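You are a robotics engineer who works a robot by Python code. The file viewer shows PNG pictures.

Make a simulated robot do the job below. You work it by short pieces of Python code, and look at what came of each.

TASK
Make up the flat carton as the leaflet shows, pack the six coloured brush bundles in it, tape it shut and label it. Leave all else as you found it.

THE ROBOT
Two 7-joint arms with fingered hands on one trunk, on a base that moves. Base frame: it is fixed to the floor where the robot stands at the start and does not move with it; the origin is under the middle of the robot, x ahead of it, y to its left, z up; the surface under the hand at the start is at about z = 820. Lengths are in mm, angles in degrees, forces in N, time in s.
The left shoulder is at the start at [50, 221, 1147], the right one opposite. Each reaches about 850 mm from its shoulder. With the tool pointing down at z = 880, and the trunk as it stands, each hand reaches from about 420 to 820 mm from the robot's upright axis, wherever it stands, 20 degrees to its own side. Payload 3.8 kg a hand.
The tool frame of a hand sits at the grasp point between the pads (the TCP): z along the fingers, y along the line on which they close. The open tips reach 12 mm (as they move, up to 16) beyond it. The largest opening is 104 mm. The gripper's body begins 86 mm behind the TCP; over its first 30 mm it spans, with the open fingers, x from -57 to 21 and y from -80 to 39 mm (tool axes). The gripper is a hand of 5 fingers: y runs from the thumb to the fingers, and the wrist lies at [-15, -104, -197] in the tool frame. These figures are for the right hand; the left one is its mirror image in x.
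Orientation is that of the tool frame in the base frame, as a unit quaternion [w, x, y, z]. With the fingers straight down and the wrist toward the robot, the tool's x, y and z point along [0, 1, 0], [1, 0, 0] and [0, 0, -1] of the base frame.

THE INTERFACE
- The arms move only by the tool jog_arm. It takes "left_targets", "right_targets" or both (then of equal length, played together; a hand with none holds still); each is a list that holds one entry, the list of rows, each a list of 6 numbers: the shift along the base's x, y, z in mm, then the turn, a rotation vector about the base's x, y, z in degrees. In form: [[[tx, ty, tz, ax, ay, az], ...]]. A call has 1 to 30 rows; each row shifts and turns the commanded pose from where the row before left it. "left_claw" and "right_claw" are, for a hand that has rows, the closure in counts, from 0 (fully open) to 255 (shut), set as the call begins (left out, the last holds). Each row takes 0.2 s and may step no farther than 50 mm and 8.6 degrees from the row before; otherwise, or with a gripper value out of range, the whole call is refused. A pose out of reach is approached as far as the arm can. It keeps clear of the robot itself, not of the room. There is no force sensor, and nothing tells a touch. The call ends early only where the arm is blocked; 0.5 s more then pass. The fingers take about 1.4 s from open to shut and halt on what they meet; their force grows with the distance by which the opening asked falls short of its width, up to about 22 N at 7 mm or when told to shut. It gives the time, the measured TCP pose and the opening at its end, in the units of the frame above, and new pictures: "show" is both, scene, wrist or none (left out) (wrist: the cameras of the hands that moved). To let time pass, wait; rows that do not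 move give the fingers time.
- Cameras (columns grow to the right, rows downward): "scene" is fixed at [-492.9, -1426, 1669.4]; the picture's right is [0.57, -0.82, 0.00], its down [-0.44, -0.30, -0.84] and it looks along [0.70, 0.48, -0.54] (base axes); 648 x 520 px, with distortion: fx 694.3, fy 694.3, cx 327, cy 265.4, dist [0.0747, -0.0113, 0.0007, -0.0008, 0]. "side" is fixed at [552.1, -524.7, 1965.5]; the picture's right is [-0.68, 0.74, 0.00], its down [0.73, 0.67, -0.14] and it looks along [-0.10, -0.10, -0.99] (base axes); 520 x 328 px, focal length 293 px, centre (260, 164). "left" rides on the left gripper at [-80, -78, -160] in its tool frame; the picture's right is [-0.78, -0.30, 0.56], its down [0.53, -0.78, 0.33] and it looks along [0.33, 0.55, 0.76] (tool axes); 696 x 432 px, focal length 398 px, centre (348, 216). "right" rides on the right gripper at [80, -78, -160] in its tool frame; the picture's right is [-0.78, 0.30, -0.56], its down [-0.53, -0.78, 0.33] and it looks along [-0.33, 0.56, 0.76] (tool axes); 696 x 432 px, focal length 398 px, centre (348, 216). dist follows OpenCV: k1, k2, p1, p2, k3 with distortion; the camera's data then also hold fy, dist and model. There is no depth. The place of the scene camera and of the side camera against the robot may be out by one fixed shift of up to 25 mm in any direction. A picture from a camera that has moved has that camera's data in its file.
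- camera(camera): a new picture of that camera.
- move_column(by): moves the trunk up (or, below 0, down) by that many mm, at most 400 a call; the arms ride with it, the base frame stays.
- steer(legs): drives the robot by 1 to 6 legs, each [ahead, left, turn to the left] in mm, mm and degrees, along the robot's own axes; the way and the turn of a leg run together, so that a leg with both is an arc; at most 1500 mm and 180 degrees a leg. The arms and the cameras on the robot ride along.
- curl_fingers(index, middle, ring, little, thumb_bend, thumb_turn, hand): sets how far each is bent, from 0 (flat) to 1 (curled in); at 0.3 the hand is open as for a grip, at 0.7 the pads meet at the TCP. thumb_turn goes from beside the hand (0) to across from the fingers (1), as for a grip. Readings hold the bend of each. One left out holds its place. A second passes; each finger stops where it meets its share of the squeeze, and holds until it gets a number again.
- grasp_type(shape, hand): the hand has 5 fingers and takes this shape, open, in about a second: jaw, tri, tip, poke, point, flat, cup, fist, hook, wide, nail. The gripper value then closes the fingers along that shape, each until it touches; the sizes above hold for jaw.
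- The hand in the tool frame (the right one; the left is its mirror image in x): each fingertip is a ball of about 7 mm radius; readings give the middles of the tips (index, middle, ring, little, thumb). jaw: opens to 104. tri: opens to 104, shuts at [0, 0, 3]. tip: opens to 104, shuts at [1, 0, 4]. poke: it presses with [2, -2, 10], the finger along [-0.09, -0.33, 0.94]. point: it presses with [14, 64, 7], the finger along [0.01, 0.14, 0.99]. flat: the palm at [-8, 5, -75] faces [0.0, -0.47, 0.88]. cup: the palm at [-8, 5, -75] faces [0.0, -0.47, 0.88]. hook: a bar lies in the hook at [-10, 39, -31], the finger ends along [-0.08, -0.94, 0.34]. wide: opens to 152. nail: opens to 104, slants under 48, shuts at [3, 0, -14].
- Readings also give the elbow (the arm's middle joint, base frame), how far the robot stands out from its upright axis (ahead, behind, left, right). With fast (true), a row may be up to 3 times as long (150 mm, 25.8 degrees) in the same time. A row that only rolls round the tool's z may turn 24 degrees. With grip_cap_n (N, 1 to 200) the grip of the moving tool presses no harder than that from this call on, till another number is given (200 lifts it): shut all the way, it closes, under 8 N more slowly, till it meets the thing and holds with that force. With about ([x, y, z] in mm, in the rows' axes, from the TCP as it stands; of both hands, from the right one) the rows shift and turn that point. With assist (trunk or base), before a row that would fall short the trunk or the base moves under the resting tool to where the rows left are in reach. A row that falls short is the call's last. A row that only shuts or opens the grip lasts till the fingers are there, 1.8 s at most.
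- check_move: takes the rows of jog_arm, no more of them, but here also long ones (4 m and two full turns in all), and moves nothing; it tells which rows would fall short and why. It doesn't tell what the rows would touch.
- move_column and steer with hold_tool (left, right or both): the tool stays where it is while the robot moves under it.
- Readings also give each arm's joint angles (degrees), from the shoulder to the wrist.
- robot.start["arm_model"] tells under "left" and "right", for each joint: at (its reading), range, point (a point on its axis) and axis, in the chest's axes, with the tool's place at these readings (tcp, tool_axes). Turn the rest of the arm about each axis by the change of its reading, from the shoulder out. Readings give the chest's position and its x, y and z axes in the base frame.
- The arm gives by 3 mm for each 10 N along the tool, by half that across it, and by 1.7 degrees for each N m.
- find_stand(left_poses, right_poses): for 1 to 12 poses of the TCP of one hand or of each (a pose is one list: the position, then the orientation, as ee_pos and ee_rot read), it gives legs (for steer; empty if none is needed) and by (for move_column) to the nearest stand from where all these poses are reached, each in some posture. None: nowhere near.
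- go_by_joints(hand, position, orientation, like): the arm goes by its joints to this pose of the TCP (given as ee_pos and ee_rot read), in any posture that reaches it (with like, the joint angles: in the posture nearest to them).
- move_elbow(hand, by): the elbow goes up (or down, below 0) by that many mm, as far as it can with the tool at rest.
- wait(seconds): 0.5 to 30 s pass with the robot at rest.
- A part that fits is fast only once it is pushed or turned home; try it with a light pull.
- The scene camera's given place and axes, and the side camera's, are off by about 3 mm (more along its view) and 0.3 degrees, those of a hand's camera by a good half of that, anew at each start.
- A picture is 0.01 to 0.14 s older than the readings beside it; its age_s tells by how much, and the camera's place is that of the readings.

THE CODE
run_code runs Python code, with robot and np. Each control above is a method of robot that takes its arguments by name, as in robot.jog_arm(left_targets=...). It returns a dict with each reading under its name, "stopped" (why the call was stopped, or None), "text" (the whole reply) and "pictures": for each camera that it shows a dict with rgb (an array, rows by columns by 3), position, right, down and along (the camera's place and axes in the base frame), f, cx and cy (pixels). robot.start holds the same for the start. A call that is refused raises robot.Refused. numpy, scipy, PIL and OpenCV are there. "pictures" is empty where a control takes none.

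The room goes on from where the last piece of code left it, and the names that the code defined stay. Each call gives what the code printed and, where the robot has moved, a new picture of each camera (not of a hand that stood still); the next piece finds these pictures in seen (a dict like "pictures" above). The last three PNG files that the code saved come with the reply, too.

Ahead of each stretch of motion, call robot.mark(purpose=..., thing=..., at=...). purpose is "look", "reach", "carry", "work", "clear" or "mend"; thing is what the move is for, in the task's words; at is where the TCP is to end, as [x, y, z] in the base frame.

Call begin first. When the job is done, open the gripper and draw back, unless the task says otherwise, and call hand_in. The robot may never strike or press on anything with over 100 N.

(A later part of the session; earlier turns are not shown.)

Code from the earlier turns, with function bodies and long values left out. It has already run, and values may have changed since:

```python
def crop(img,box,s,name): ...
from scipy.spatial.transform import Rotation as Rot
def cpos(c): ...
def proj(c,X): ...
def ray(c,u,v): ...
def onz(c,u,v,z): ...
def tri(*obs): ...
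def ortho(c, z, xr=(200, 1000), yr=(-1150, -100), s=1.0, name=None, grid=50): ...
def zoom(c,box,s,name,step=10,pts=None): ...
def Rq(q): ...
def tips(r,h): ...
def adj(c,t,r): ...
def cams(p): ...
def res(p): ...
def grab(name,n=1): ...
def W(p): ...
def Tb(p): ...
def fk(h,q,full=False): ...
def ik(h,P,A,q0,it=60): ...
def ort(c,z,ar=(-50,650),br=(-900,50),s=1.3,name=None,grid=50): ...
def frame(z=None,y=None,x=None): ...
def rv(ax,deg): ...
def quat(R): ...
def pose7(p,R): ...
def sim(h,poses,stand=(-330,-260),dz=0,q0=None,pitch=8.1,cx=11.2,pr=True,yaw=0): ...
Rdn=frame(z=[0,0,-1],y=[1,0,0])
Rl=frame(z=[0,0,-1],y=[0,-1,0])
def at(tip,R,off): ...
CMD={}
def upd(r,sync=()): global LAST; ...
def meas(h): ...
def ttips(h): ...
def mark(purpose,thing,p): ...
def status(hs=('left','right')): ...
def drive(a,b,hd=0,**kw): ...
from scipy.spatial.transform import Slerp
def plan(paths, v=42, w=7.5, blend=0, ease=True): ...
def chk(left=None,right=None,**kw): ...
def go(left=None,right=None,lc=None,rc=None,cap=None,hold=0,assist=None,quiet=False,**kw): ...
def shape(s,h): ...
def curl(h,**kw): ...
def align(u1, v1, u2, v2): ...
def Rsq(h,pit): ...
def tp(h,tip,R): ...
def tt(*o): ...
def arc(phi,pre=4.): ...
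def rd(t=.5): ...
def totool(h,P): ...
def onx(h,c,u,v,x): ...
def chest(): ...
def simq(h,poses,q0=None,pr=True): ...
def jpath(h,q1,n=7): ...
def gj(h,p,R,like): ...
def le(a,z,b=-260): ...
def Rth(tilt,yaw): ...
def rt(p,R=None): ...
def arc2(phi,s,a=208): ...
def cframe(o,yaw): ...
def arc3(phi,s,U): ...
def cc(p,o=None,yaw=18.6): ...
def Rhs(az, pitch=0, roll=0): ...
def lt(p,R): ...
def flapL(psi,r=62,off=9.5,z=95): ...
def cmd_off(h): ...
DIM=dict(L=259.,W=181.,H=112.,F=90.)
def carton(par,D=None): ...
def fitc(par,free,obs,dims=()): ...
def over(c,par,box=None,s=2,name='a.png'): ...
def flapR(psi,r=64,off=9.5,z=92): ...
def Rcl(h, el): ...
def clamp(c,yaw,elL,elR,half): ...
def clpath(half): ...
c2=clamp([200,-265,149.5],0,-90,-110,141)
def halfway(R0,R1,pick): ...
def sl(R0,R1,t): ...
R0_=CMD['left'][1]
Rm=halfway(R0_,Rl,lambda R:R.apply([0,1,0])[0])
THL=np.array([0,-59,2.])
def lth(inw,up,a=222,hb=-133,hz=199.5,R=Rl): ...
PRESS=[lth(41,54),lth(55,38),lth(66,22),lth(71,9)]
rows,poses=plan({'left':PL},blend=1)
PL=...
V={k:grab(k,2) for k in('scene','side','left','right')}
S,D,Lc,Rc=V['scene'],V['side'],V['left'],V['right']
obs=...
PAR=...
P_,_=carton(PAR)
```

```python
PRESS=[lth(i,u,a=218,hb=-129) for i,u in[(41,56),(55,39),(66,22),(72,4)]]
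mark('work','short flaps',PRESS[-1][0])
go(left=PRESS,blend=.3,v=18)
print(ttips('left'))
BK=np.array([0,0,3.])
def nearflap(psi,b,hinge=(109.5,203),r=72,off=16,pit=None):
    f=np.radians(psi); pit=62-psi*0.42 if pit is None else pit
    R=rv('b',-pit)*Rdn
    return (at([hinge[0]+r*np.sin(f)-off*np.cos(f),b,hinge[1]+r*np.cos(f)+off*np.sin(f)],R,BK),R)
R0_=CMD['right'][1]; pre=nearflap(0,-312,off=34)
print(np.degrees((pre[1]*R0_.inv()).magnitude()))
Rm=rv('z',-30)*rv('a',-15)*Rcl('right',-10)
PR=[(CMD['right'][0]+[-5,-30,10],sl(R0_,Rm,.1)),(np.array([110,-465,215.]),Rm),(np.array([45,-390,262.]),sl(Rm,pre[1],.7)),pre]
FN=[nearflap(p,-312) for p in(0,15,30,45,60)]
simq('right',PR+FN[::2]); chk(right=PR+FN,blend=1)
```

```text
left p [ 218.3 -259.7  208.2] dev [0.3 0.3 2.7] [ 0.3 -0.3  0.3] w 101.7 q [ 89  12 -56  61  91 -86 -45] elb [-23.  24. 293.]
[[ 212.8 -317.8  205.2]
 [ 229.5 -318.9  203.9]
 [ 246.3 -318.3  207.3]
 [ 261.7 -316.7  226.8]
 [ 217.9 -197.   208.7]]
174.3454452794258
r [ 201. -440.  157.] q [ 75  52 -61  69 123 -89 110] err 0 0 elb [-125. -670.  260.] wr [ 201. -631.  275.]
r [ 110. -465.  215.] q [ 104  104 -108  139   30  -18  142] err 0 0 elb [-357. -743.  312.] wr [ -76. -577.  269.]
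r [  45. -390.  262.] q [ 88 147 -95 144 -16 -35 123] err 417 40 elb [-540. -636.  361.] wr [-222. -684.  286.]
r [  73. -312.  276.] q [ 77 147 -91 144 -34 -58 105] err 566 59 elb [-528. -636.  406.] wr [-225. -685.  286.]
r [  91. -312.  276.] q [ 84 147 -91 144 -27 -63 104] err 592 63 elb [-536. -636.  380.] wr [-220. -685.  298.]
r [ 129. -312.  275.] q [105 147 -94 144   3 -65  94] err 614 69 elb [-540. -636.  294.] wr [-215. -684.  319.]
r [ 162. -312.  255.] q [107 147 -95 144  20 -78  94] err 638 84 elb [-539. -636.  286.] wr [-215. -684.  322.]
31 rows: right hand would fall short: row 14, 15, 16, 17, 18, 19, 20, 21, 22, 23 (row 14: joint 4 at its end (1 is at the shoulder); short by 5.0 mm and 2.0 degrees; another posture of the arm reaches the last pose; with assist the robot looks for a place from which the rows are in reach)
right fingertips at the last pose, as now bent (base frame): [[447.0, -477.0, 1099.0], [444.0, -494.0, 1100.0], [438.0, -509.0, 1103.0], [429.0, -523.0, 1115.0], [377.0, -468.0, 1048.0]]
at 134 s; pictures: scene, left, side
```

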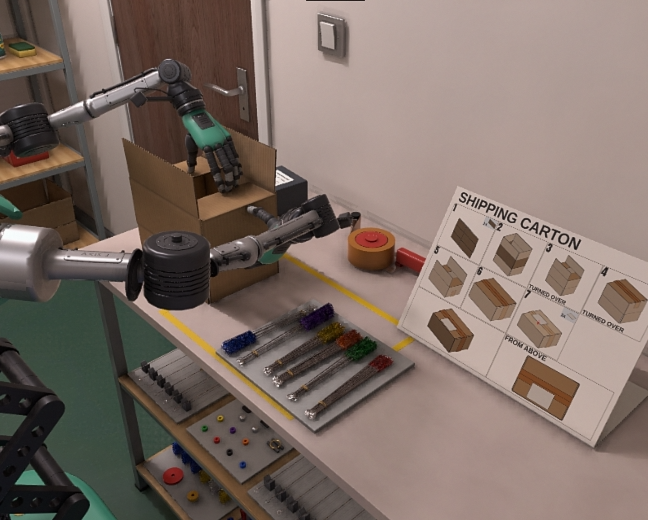

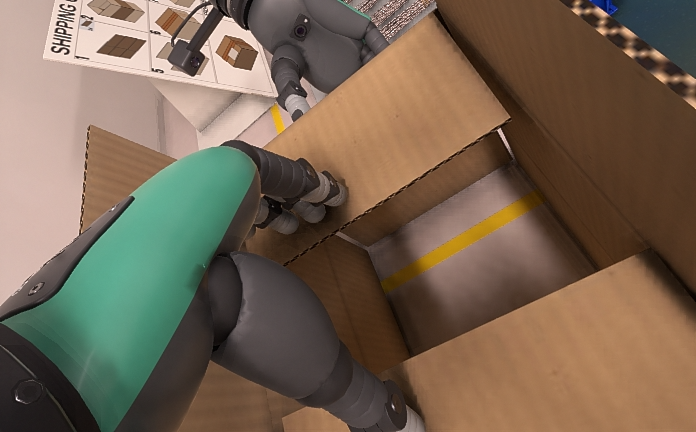

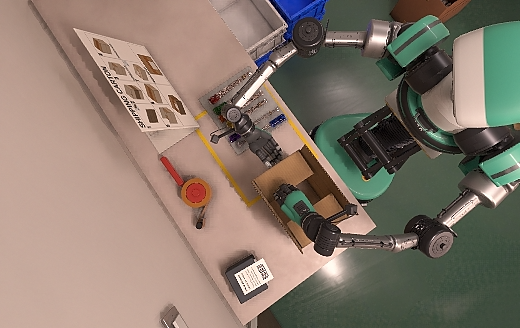

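```python
JR=np.array([[6.4,57.4,3],[-10.4,58.6,3.6],[-27.8,59.5,.5],[-42.3,57.2,-18.9],[0,-59.3,2.2]]); JL=JR*[-1,1,1]
def touch(R,tipsT,ref,pt,n,gap=0,rad=7):
    p=np.array(pt,float)-R.apply(tipsT[ref]); d=((p+R.apply(tipsT[:4]))-pt)@n
    return (p+np.array(n)*(rad+gap-d.min()),R)
RN=rv('z',50)*rv('b',-5)*Rdn
def nearflap(psi,b,hinge=(109.5,203),r=62,gap=0,R=None):
    f=np.radians(psi); n=np.array([-np.cos(f),0,np.sin(f)]); pt=np.array([hinge[0]+r*np.sin(f),b,hinge[1]+r*np.cos(f)])+2*n
    return touch(RN if R is None else R,JR,2,pt,n,gap)
pre=nearflap(0,-325,gap=18)
Rm=rv('z',-10)*rv('a',-25)*Rcl('right',-20)
PR=[(CMD['right'][0]+[-5,-30,10],sl(R0_,Rm,.1)),(np.array([120,-470,215.]),Rm),(np.array([45,-425,265.]),sl(Rm,pre[1],.75)),pre]
FN=[nearflap(p,-325,r=r) for p,r in((0,62),(15,64),(30,66),(45,68),(60,68))]
simq('right',PR+FN[::2]); chk(right=PR+FN,blend=1)
rows,poses=plan({'right':PR+FN},blend=1)
for p,R in poses['right'][::2]: print((p+R.apply(np.vstack([JR[[0,3,4]],[80,-78,-160]]))).round().tolist())
p,R=meas('left'); print(p+R.apply([-80,-78,-160]))
```

```text
r [ 201. -440.  157.] q [ 76  50 -61  65 124 -92 108] err 0 0 elb [-118. -663.  260.] wr [ 210. -632.  272.]
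r [ 120. -470.  215.] q [ 62  97 -57 124 111 -28  67] err 0 0 elb [-314. -746.  345.] wr [ -11. -619.  318.]
r [  45. -425.  265.] q [ 74  87 -45 129 109 -60  16] err 0 0 elb [-273. -744.  330.] wr [ -25. -554.  434.]
r [  15. -353.  260.] q [ 80  69 -45 136  94 -74  17] err 0 0 elb [-189. -719.  307.] wr [ -52. -455.  448.]
r [  33. -353.  260.] q [ 81  67 -47 133  93 -74  15] err 0 0 elb [-179. -714.  305.] wr [ -34. -455.  448.]
r [  75. -353.  260.] q [ 84  62 -51 124  91 -74  11] err 0 0 elb [-156. -701.  304.] wr [   9. -455.  447.]
r [ 104. -353.  240.] q [ 82  60 -54 119  88 -72   8] err 0 0 elb [-147. -694.  296.] wr [  38. -455.  428.]
29 rows: every row is in reach
right fingertips at the last pose, as now bent (base frame): [[375.0, -471.0, 1062.0], [386.0, -484.0, 1062.0], [395.0, -497.0, 1066.0], [405.0, -508.0, 1079.0], [310.0, -529.0, 1055.0]]
[[193.0, -421.0, 95.0], [147.0, -443.0, 109.0], [220.0, -419.0, 208.0], [304.0, -581.0, 207.0]]
[[195.0, -447.0, 106.0], [147.0, -469.0, 111.0], [194.0, -436.0, 223.0], [279.0, -593.0, 254.0]]
[[195.0, -456.0, 120.0], [147.0, -480.0, 115.0], [165.0, -437.0, 231.0], [243.0, -588.0, 294.0]]
[[193.0, -464.0, 137.0], [149.0, -491.0, 122.0], [137.0, -438.0, 236.0], [201.0, -581.0, 328.0]]
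[[189.0, -472.0, 157.0], [151.0, -501.0, 134.0], [110.0, -441.0, 237.0], [154.0, -574.0, 353.0]]
[[183.0, -478.0, 179.0], [152.0, -511.0, 151.0], [86.0, -445.0, 236.0], [103.0, -568.0, 369.0]]
[[174.0, -479.0, 202.0], [151.0, -516.0, 171.0], [65.0, -449.0, 233.0], [59.0, -559.0, 378.0]]
[[161.0, -464.0, 220.0], [149.0, -508.0, 193.0], [46.0, -449.0, 234.0], [39.0, -537.0, 393.0]]
[[146.0, -445.0, 236.0], [145.0, -494.0, 215.0], [29.0, -449.0, 237.0], [18.0, -514.0, 407.0]]
[[129.0, -426.0, 250.0], [138.0, -477.0, 237.0], [15.0, -451.0, 242.0], [-5.0, -491.0, 418.0]]
[[110.0, -406.0, 262.0], [128.0, -456.0, 259.0], [3.0, -453.0, 248.0], [-30.0, -470.0, 426.0]]
[[88.0, -381.0, 270.0], [115.0, -427.0, 276.0], [-7.0, -448.0, 254.0], [-57.0, -445.0, 429.0]]
[[62.0, -333.0, 266.0], [95.0, -371.0, 283.0], [-18.0, -418.0, 253.0], [-88.0, -398.0, 420.0]]
[[82.0, -305.0, 262.0], [118.0, -338.0, 284.0], [12.0, -398.0, 253.0], [-70.0, -372.0, 413.0]]
[[136.0, -304.0, 242.0], [172.0, -337.0, 264.0], [67.0, -398.0, 233.0], [-16.0, -371.0, 393.0]]
[ 137.1 -182.7  368.1]
at 134 s; pictures: scene, side
```

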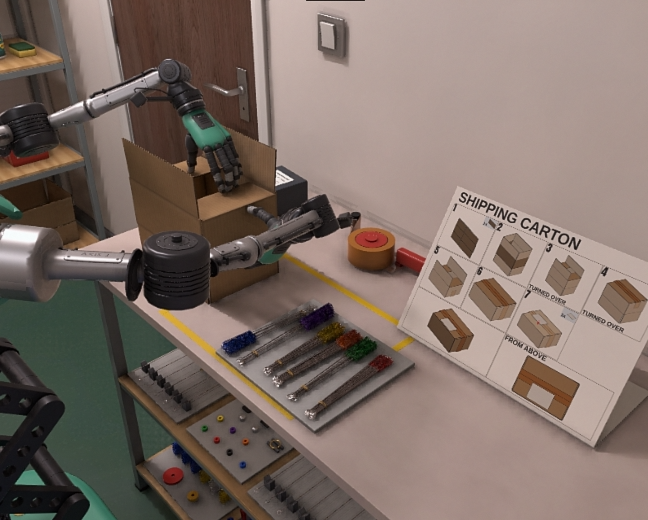

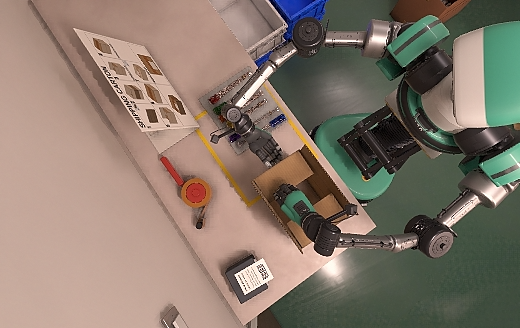

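```python
PR[2]=(np.array([22,-425,262.]),PR[2][1])
mark('reach','near long flap',pre[0])
go(right=PR,blend=1,rc=0,quiet=True)
mark('work','near long flap',FN[-1][0])
go(right=FN,blend=.3,v=18)
status(['left']); print(ttips('right'))
```

```text
right p [ 104.7 -351.7  239.9] dev [ 0.3  0.9 -0.2] [ 0.2 -0.2 -0.1] w 97.4 q [107  64 -82 120  96 -60   8] elb [-163. -705.  354.]
left p [ 217.5 -260.5  207. ] dev [-0.5 -0.5  1.5] [ 0.2 -0.4  0.2] w 92.1 q [ 89  13 -57  61  92 -86 -45] elb [-21.  26. 297.]
[[ 138.3 -302.9  242.3]
 [ 151.6 -314.2  241.4]
 [ 163.7 -324.6  244.8]
 [ 172.6 -337.9  264.2]
 [  67.1 -397.   233.2]]
at 142 s; pictures: scene, right, left, side
```

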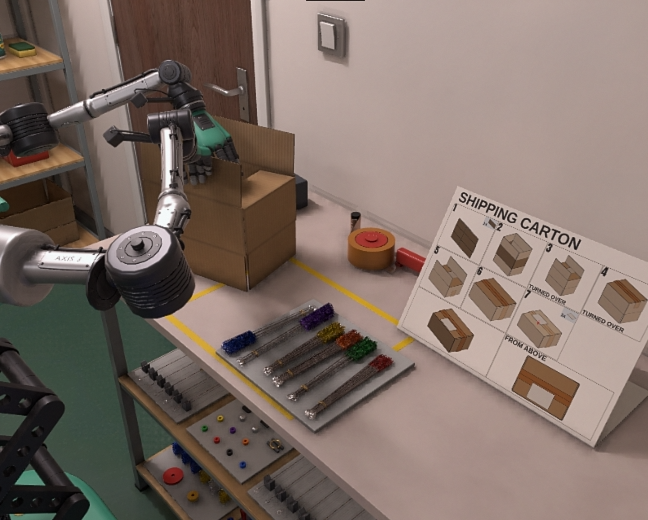

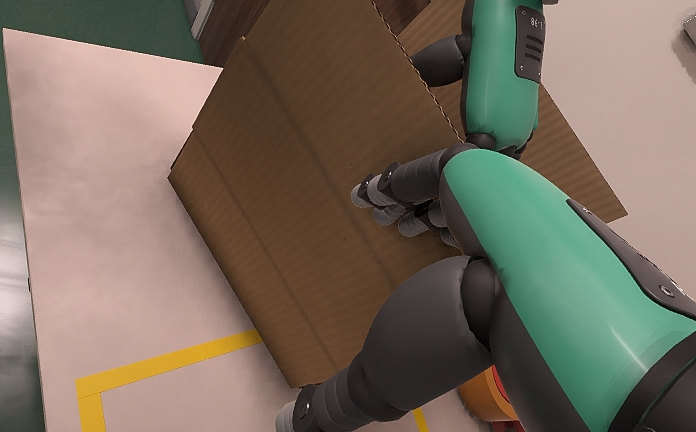

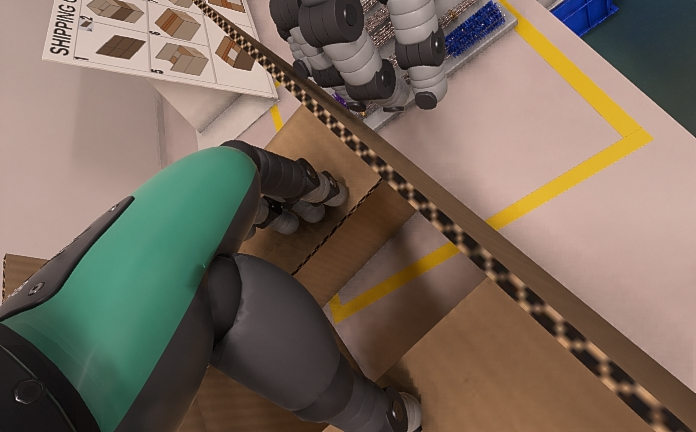

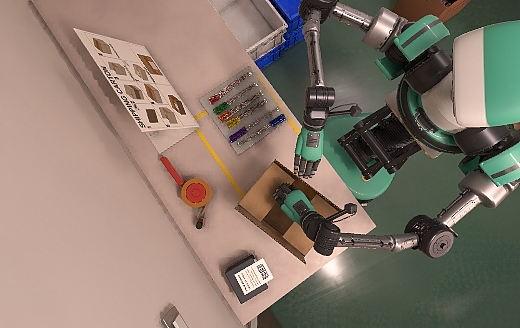

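```python
def views(n=2):
    global S,D,Lc,Rc
    S,D,Lc,Rc=[grab(k,n) for k in('scene','side','left','right')]
views()
zoom(S,(120,100,320,320),5.5,'a.png'); zoom(D,(220,145,370,280),8,'b.png')
```

```text
at 146 s; pictures: a.png, b.png
```

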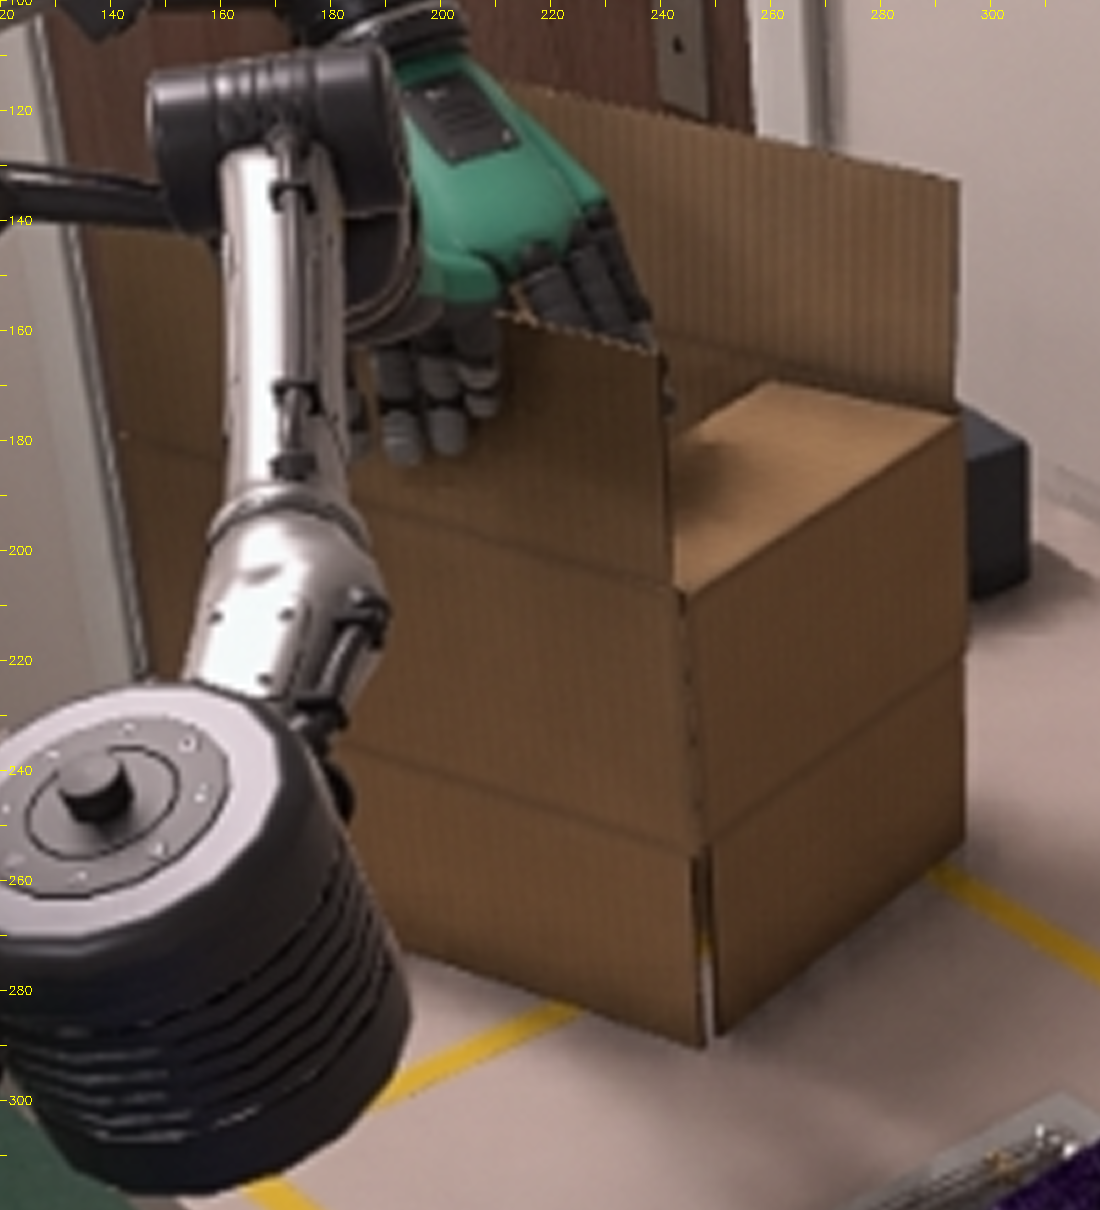

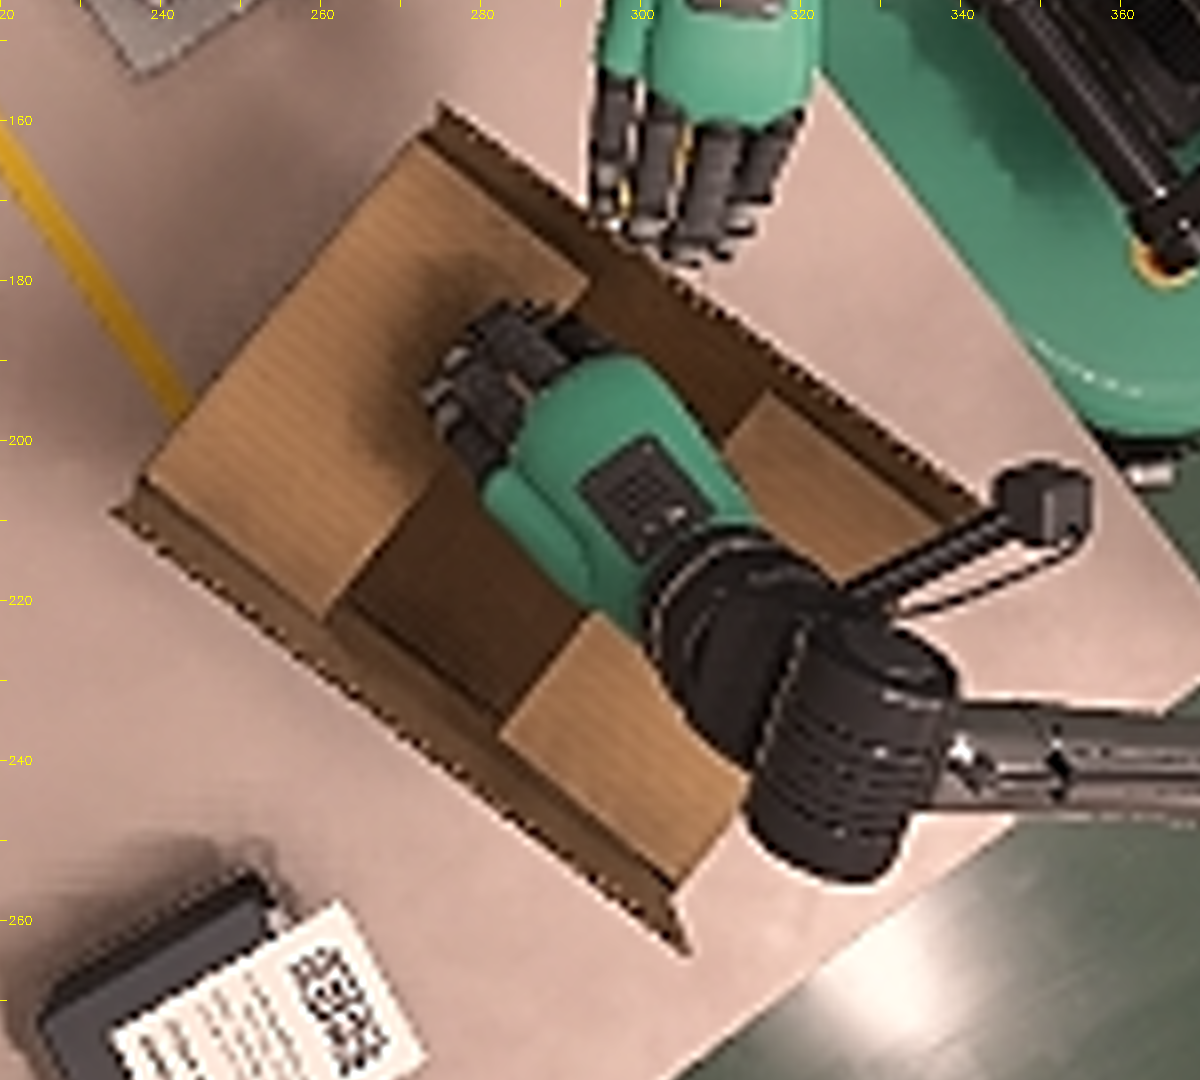

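```python
obs=[('bot0B',S,240.5,164.5),('top0R',S,294.5,133.3),('rgt0R',S,260,169),('top0Rc',S,293,175.5),('bot0Bc',S,242.5,206.5),('rgt1R',S,295.5,252),('bot1B',S,248,291),('rgt1B',S,251,288),('bot0Oc',S,142,179),
('bot0B',D,275,157.5),('top0R',D,233.5,209),('top0T',D,306.5,264.5),('rgt0B',D,293.3,180),('rgt0R',D,260.5,222.7),('lft0O',D,316.3,194),('lft0T',D,282.3,237),('lft0Tc',D,304.5,256),
('bot0Oc',Rc,244,38),('bot1Oc',Rc,193,128),('bot1O',Rc,168,177),('bot1B',Rc,292,388),('top0R',Rc,626,214)]
PAR=fitc(dict(PAR,a=250,b=-270,yaw=18,lft0=90,rgt0=90),['a','b','z','yaw','pitch','phi','top0','bot0','lft0','rgt0'],obs)
over(Lc,PAR); over(Rc,PAR,name='b.png'); print(ttips('left'),ttips('right'))
```

```text
{'a': 248.4, 'b': -258.3, 'z': 145.5, 'yaw': 17.8, 'pitch': 90.2, 'phi': 88.3, 'top0': -5.4, 'bot0': 1.5, 'lft0': 99.6, 'rgt0': 93.2} {} res [0.0, 1.0, 2.0, 5.0, 1.0, 2.0, 2.0, 4.0, 1.0, 1.0, 2.0, 1.0, 5.0, 4.0, 0.0, 2.0, 2.0, 2.0, 1.0, 3.0, 2.0, 2.0]
[[ 212.  -318.7  204.1]
 [ 228.7 -319.8  202.8]
 [ 245.4 -319.2  206.2]
 [ 260.8 -317.6  225.8]
 [ 216.3 -203.4  205.6]] [[ 138.3 -302.9  242.3]
 [ 151.6 -314.2  241.4]
 [ 163.7 -324.6  244.8]
 [ 172.6 -337.9  264.2]
 [  67.1 -397.   233.2]]
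at 146 s; pictures: a.png, b.png
```

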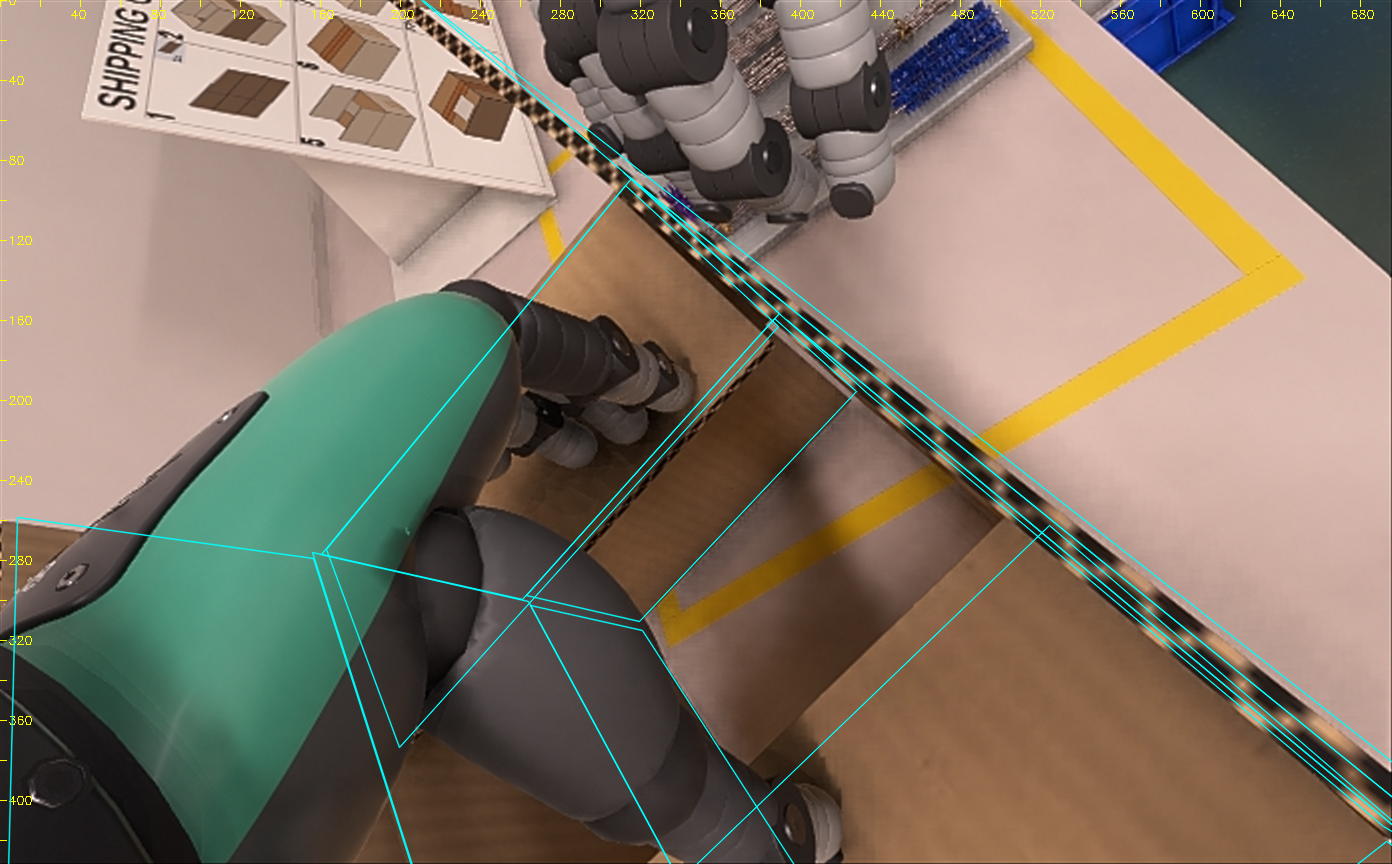

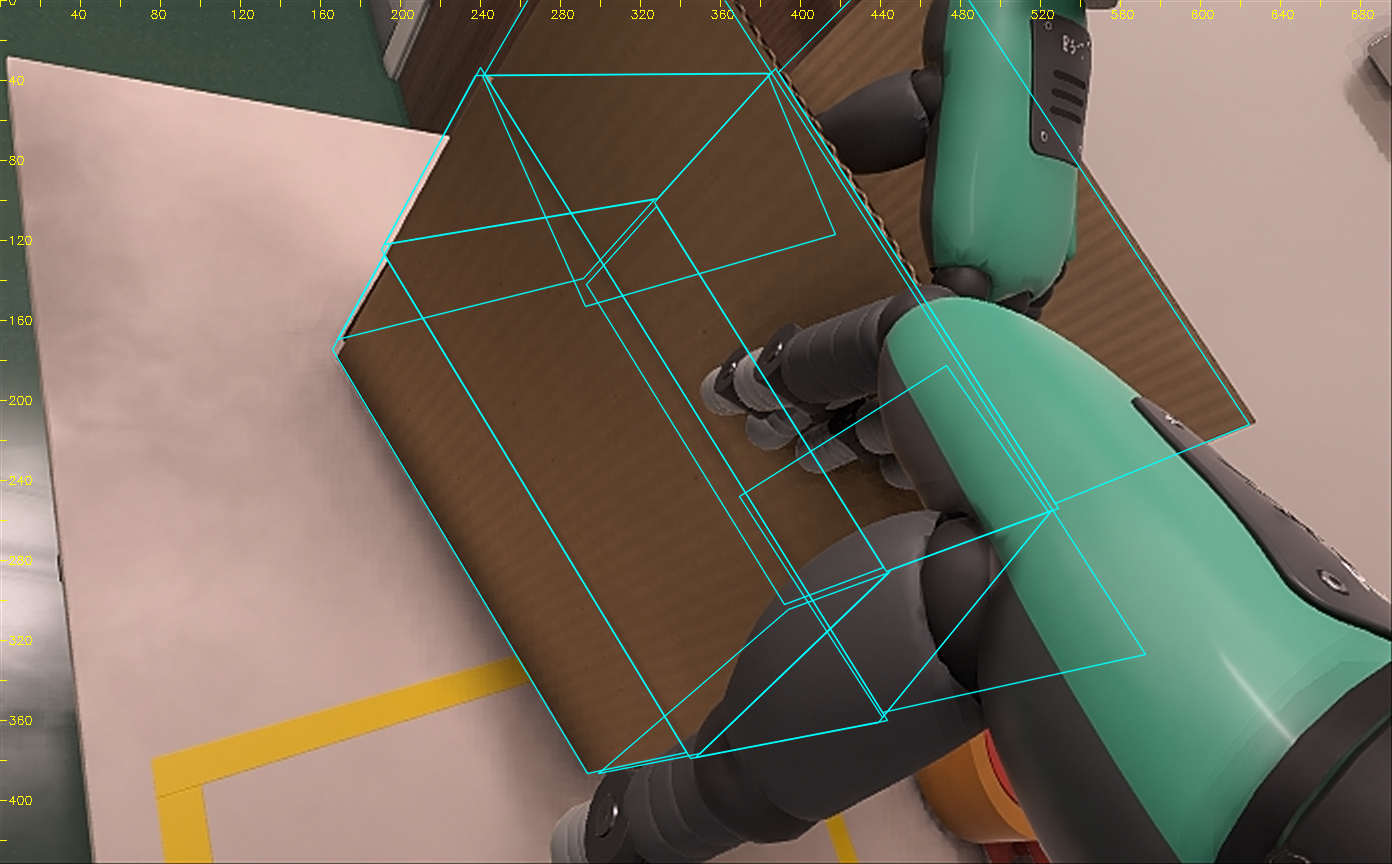

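```python
def bframe(par):
    Rb=rv('z',par['yaw']); c=np.array([par['a'],par['b'],0.]); return Rb,(lambda n,l,z: c+Rb.apply([n,l,z])),(lambda p: Rb.inv().apply(np.asarray(p)-c))
Rb,BP,BI=bframe(PAR)
print(BI(ttips('left')))
def faredge(psi,s,pit,l=-75,gam=20,hz=203,gap=0):
    f=np.radians(psi); E=BP(90-89.5*np.sin(f)+2*np.cos(f),l,hz+89.5*np.cos(f)+2*np.sin(f))
    R=Rb*rv('z',gam)*rv('b',-pit)*Rdn
    return (at(E+R.apply([0,8.5+gap,s]),R,JR[0]),R)
def farface(psi,r,pit,l=-75,gam=20,hz=203,gap=0):
    f=np.radians(psi); n=Rb.apply([np.cos(f),0,np.sin(f)]); pt=BP(90-r*np.sin(f),l,hz+r*np.cos(f))+2*n
    return touch(Rb*rv('z',gam)*rv('b',-pit)*Rdn,JR,0,pt,n,gap)
pre=faredge(-5,8,25,gap=12)
R0_=CMD['right'][1]; p0=CMD['right'][0]
PR=[(p0+[-12,-10,25],R0_),(p0+[0,-45,95],sl(R0_,pre[1],.3)),(pre[0]+[-20,-15,75],sl(R0_,pre[1],.9)),(pre[0]+[8,0,30],pre[1]),pre]
FF=[faredge(-5,10,25),faredge(5,18,24),faredge(15,24,20),farface(28,66,13),farface(40,66,5)]
simq('right',PR+FF[::2]); chk(right=PR+FF,blend=.6)
rows,poses=plan({'right':PR+FF},blend=.6)
for p,R in poses['right']: print(BI(p+R.apply(np.vstack([JR[[0,3,4]],[80,-78,-160]]))).round().tolist())
```

```text
[[-53.2 -46.4 204.1]
 [-37.6 -52.5 202.8]
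 [-21.5 -57.1 206.2]
 [ -6.4 -60.3 225.8]
 [-13.8  62.  205.6]]
r [  92. -363.  265.] q [100  65 -69 120  97 -67   7] err 0 0 elb [-166. -708.  341.] wr [  26. -465.  453.]
r [ 104. -398.  335.] q [103  68 -63 116 102 -70   5] err 0 0 elb [-182. -717.  351.] wr [  18. -508.  509.]
r [ 326. -338.  347.] q [ 98  34 -61  71  85 -58  -5] err 0 0 elb [ -59. -600.  341.] wr [ 200. -459.  488.]
r [ 354. -323.  302.] q [ 93  31 -61  68  81 -51  -6] err 0 0 elb [ -51. -586.  318.] wr [ 222. -444.  437.]
r [ 346. -323.  272.] q [ 89  34 -62  73  79 -48  -4] err 0 0 elb [ -58. -598.  302.] wr [ 214. -444.  407.]
r [ 338. -330.  265.] q [ 88  36 -61  76  79 -48  -3] err 0 0 elb [ -64. -607.  296.] wr [ 206. -451.  400.]
r [ 310. -337.  254.] q [ 88  39 -62  82  78 -53   1] err 0 0 elb [ -73. -621.  297.] wr [ 189. -451.  403.]
r [ 282. -353.  257.] q [ 95  36 -65  77  81 -70   1] err 0 0 elb [ -62. -607.  325.] wr [ 195. -439.  445.]
15 rows: every row is in reach
right fingertips at the last pose, as now bent (base frame): [[568.0, -510.0, 1080.0], [576.0, -525.0, 1079.0], [583.0, -540.0, 1083.0], [584.0, -555.0, 1102.0], [465.0, -566.0, 1072.0]]
[[-130.0, -14.0, 259.0], [-105.0, -57.0, 281.0], [-225.0, -81.0, 250.0], [-295.0, -31.0, 409.0]]
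[[-134.0, -31.0, 296.0], [-112.0, -74.0, 318.0], [-230.0, -96.0, 282.0], [-305.0, -46.0, 440.0]]
[[-130.0, -50.0, 331.0], [-110.0, -94.0, 353.0], [-227.0, -111.0, 312.0], [-308.0, -63.0, 467.0]]
[[-102.0, -58.0, 346.0], [-84.0, -103.0, 368.0], [-200.0, -117.0, 322.0], [-285.0, -69.0, 475.0]]
[[-62.0, -61.0, 350.0], [-46.0, -107.0, 372.0], [-160.0, -117.0, 322.0], [-249.0, -71.0, 473.0]]
[[-22.0, -65.0, 354.0], [-7.0, -111.0, 376.0], [-121.0, -118.0, 322.0], [-214.0, -72.0, 471.0]]
[[18.0, -68.0, 358.0], [31.0, -115.0, 380.0], [-81.0, -118.0, 322.0], [-178.0, -72.0, 468.0]]
[[58.0, -71.0, 363.0], [69.0, -119.0, 383.0], [-41.0, -119.0, 322.0], [-141.0, -73.0, 466.0]]
[[94.0, -73.0, 360.0], [104.0, -122.0, 380.0], [-4.0, -118.0, 316.0], [-108.0, -73.0, 457.0]]
[[118.0, -71.0, 335.0], [127.0, -120.0, 355.0], [21.0, -114.0, 287.0], [-86.0, -68.0, 427.0]]
[[120.0, -69.0, 301.0], [127.0, -118.0, 321.0], [22.0, -112.0, 253.0], [-86.0, -66.0, 392.0]]
[[95.0, -70.0, 277.0], [104.0, -119.0, 298.0], [-4.0, -113.0, 234.0], [-106.0, -65.0, 377.0]]
[[74.0, -73.0, 267.0], [85.0, -120.0, 288.0], [-30.0, -117.0, 237.0], [-115.0, -63.0, 388.0]]
[[60.0, -75.0, 262.0], [74.0, -122.0, 284.0], [-46.0, -120.0, 246.0], [-114.0, -60.0, 403.0]]
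[[54.0, -75.0, 259.0], [69.0, -121.0, 281.0], [-53.0, -121.0, 250.0], [-111.0, -57.0, 410.0]]
at 148 s; pictures: scene, side
```

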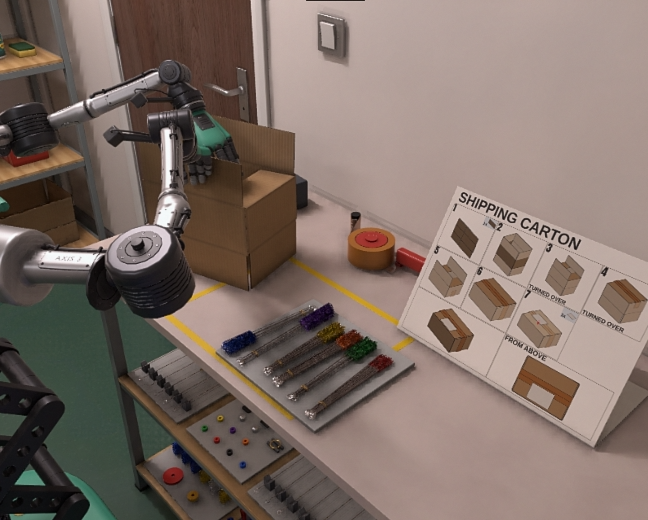

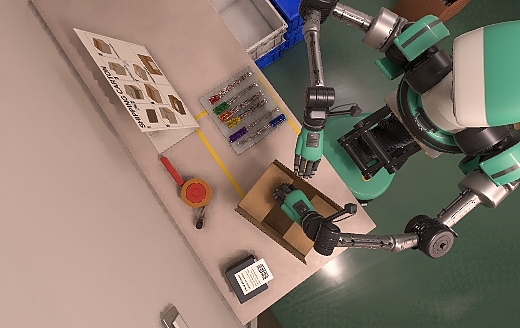

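```python
mark('reach','far long flap',pre[0])
go(right=PR,blend=.6,quiet=True)
mark('work','far long flap',FF[-1][0])
go(right=FF[:3],blend=.2,v=12)
status(['left']); print(BI(ttips('right')))
views(1); P2=dict(PAR,top0=15); over(S,P2,(120,100,320,320),5.5,'a.png'); over(D,P2,(220,145,370,280),8,'b.png')
```

```text
right p [ 311.5 -335.3  262.1] dev [1.4 2.1 8.6] [ 1.3 -1.3 -0. ] w 97.2 q [102  43 -82  82  90 -42   2] elb [ -81. -634.  346.]
left p [ 215.2 -261.4  206.5] dev [-2.8 -1.4  1. ] [ 0.3 -0.3  0.3] w 90.0 q [ 89  13 -57  61  92 -86 -45] elb [-21.  26. 297.]
[[  89.3  -68.2  284.9]
 [  93.2  -84.6  280.3]
 [  97.6 -100.   283.3]
 [  93.7 -117.9  300.5]
 [ -14.7 -111.7  239. ]]
at 154 s; pictures: scene, right, side, a.png, b.png
```

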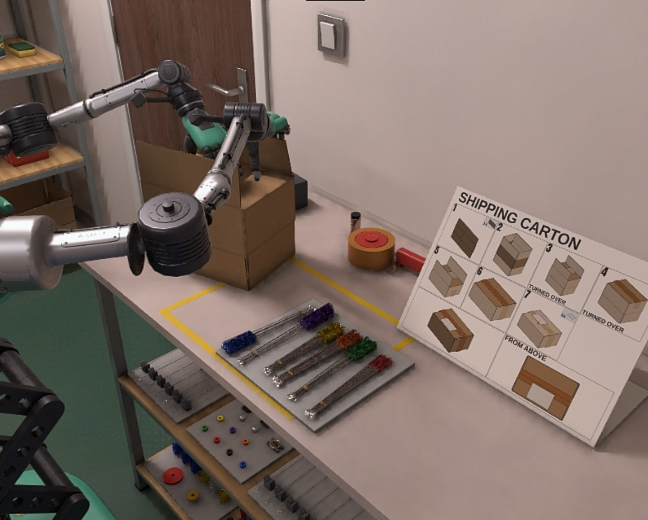

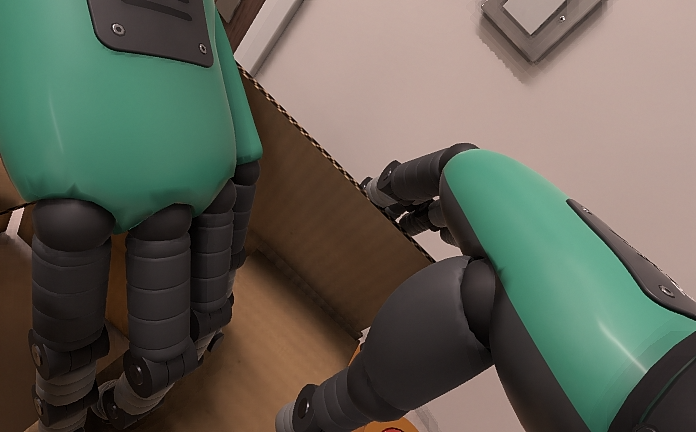

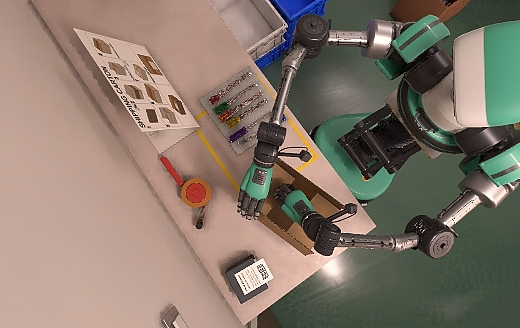

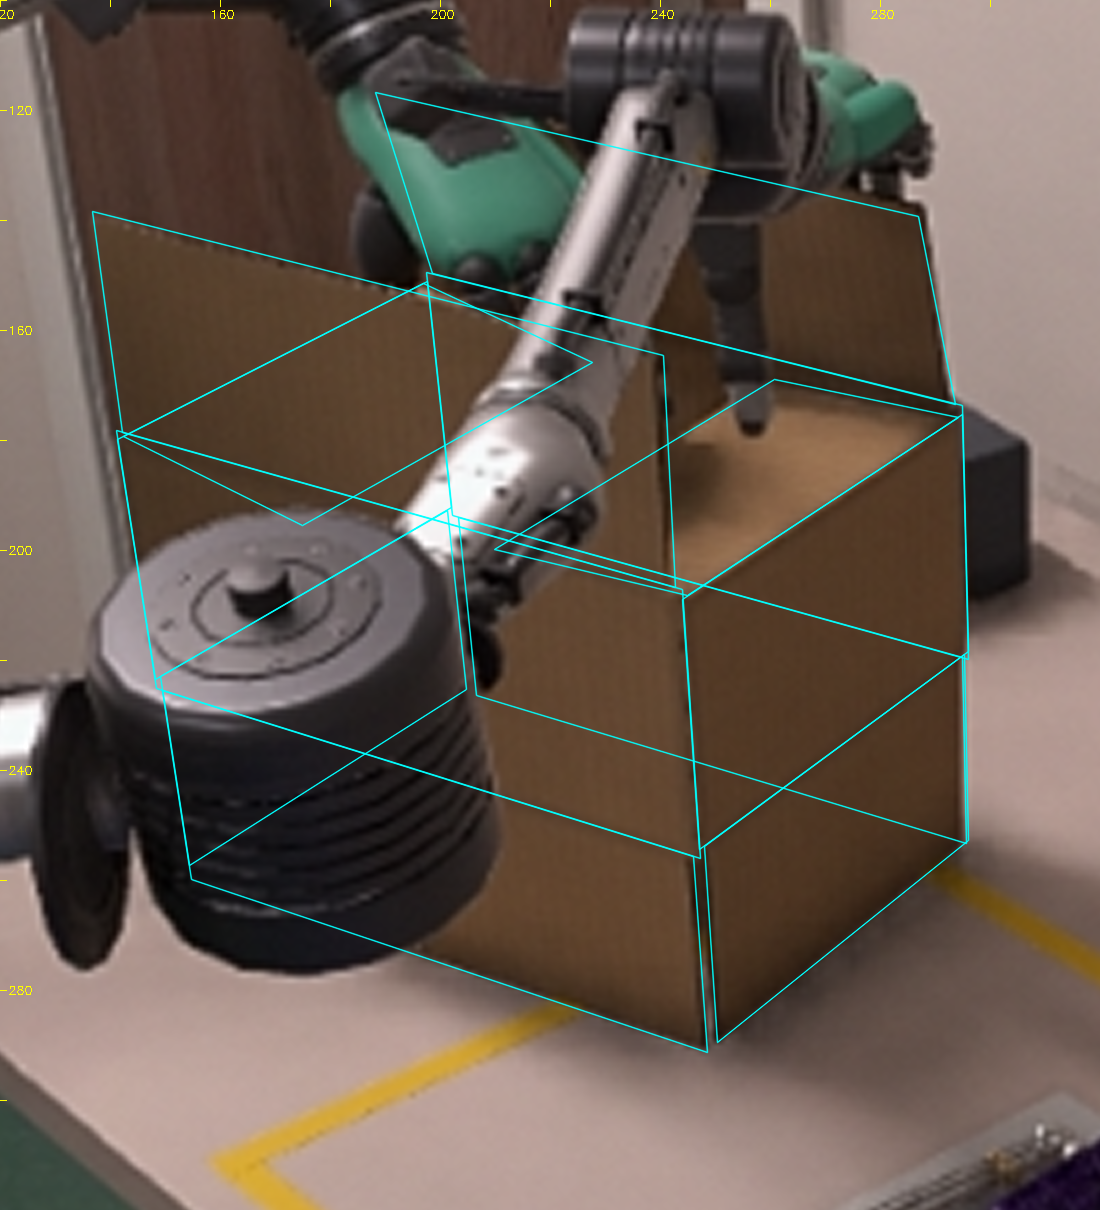

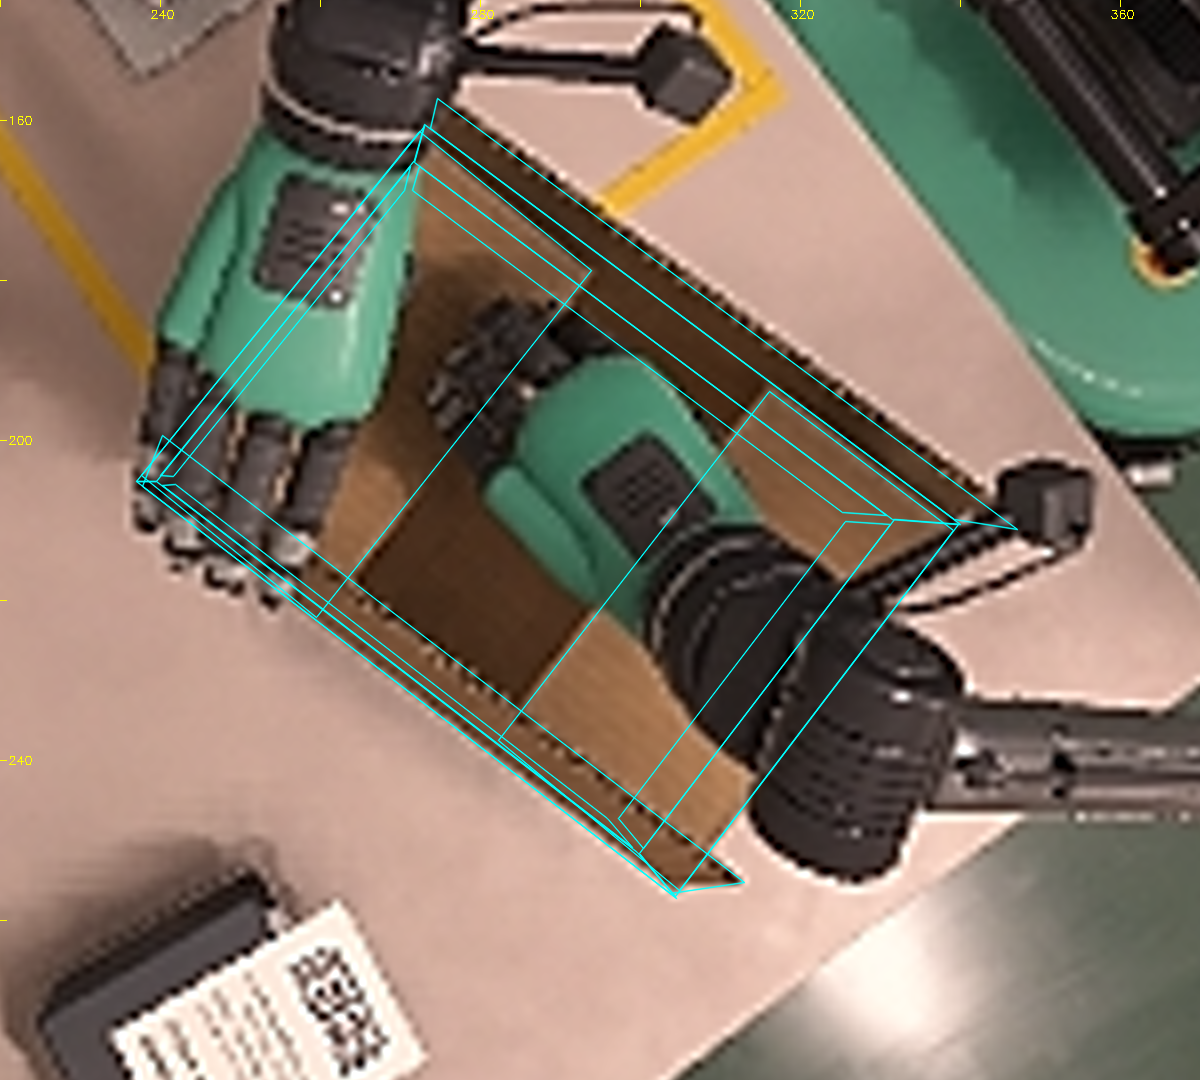

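```python
FF=[faredge(25,20,18),faredge(35,17,15),faredge(45,13,11)]
mark('work','far long flap',FF[-1][0])
go(right=FF,blend=.2,v=12)
status(['left']); print(BI(ttips('right')))
views(1); P2=dict(PAR,top0=45); over(S,P2,(120,100,320,320),5.5,'a.png'); over(D,P2,(220,145,370,280),8,'b.png')
```

```text
right p [ 266.7 -353.1  253.4] dev [1.1 1.3 4.8] [ 0.4 -0.2 -0.4] w 93.9 q [105  46 -83  88  90 -53   6] elb [ -90. -647.  358.]
left p [ 217.5 -262.1  206.5] dev [-0.5 -2.1  1. ] [ 0.3 -0.2  0.3] w 90.8 q [ 89  13 -57  61  92 -86 -45] elb [-21.  26. 297.]
[[  32.4  -73.1  258.6]
 [  47.4  -87.3  261.2]
 [  52.2 -102.6  264.4]
 [  51.4 -119.3  283.1]
 [ -66.  -115.7  240.5]]
at 157 s; pictures: scene, right, side, a.png, b.png
```

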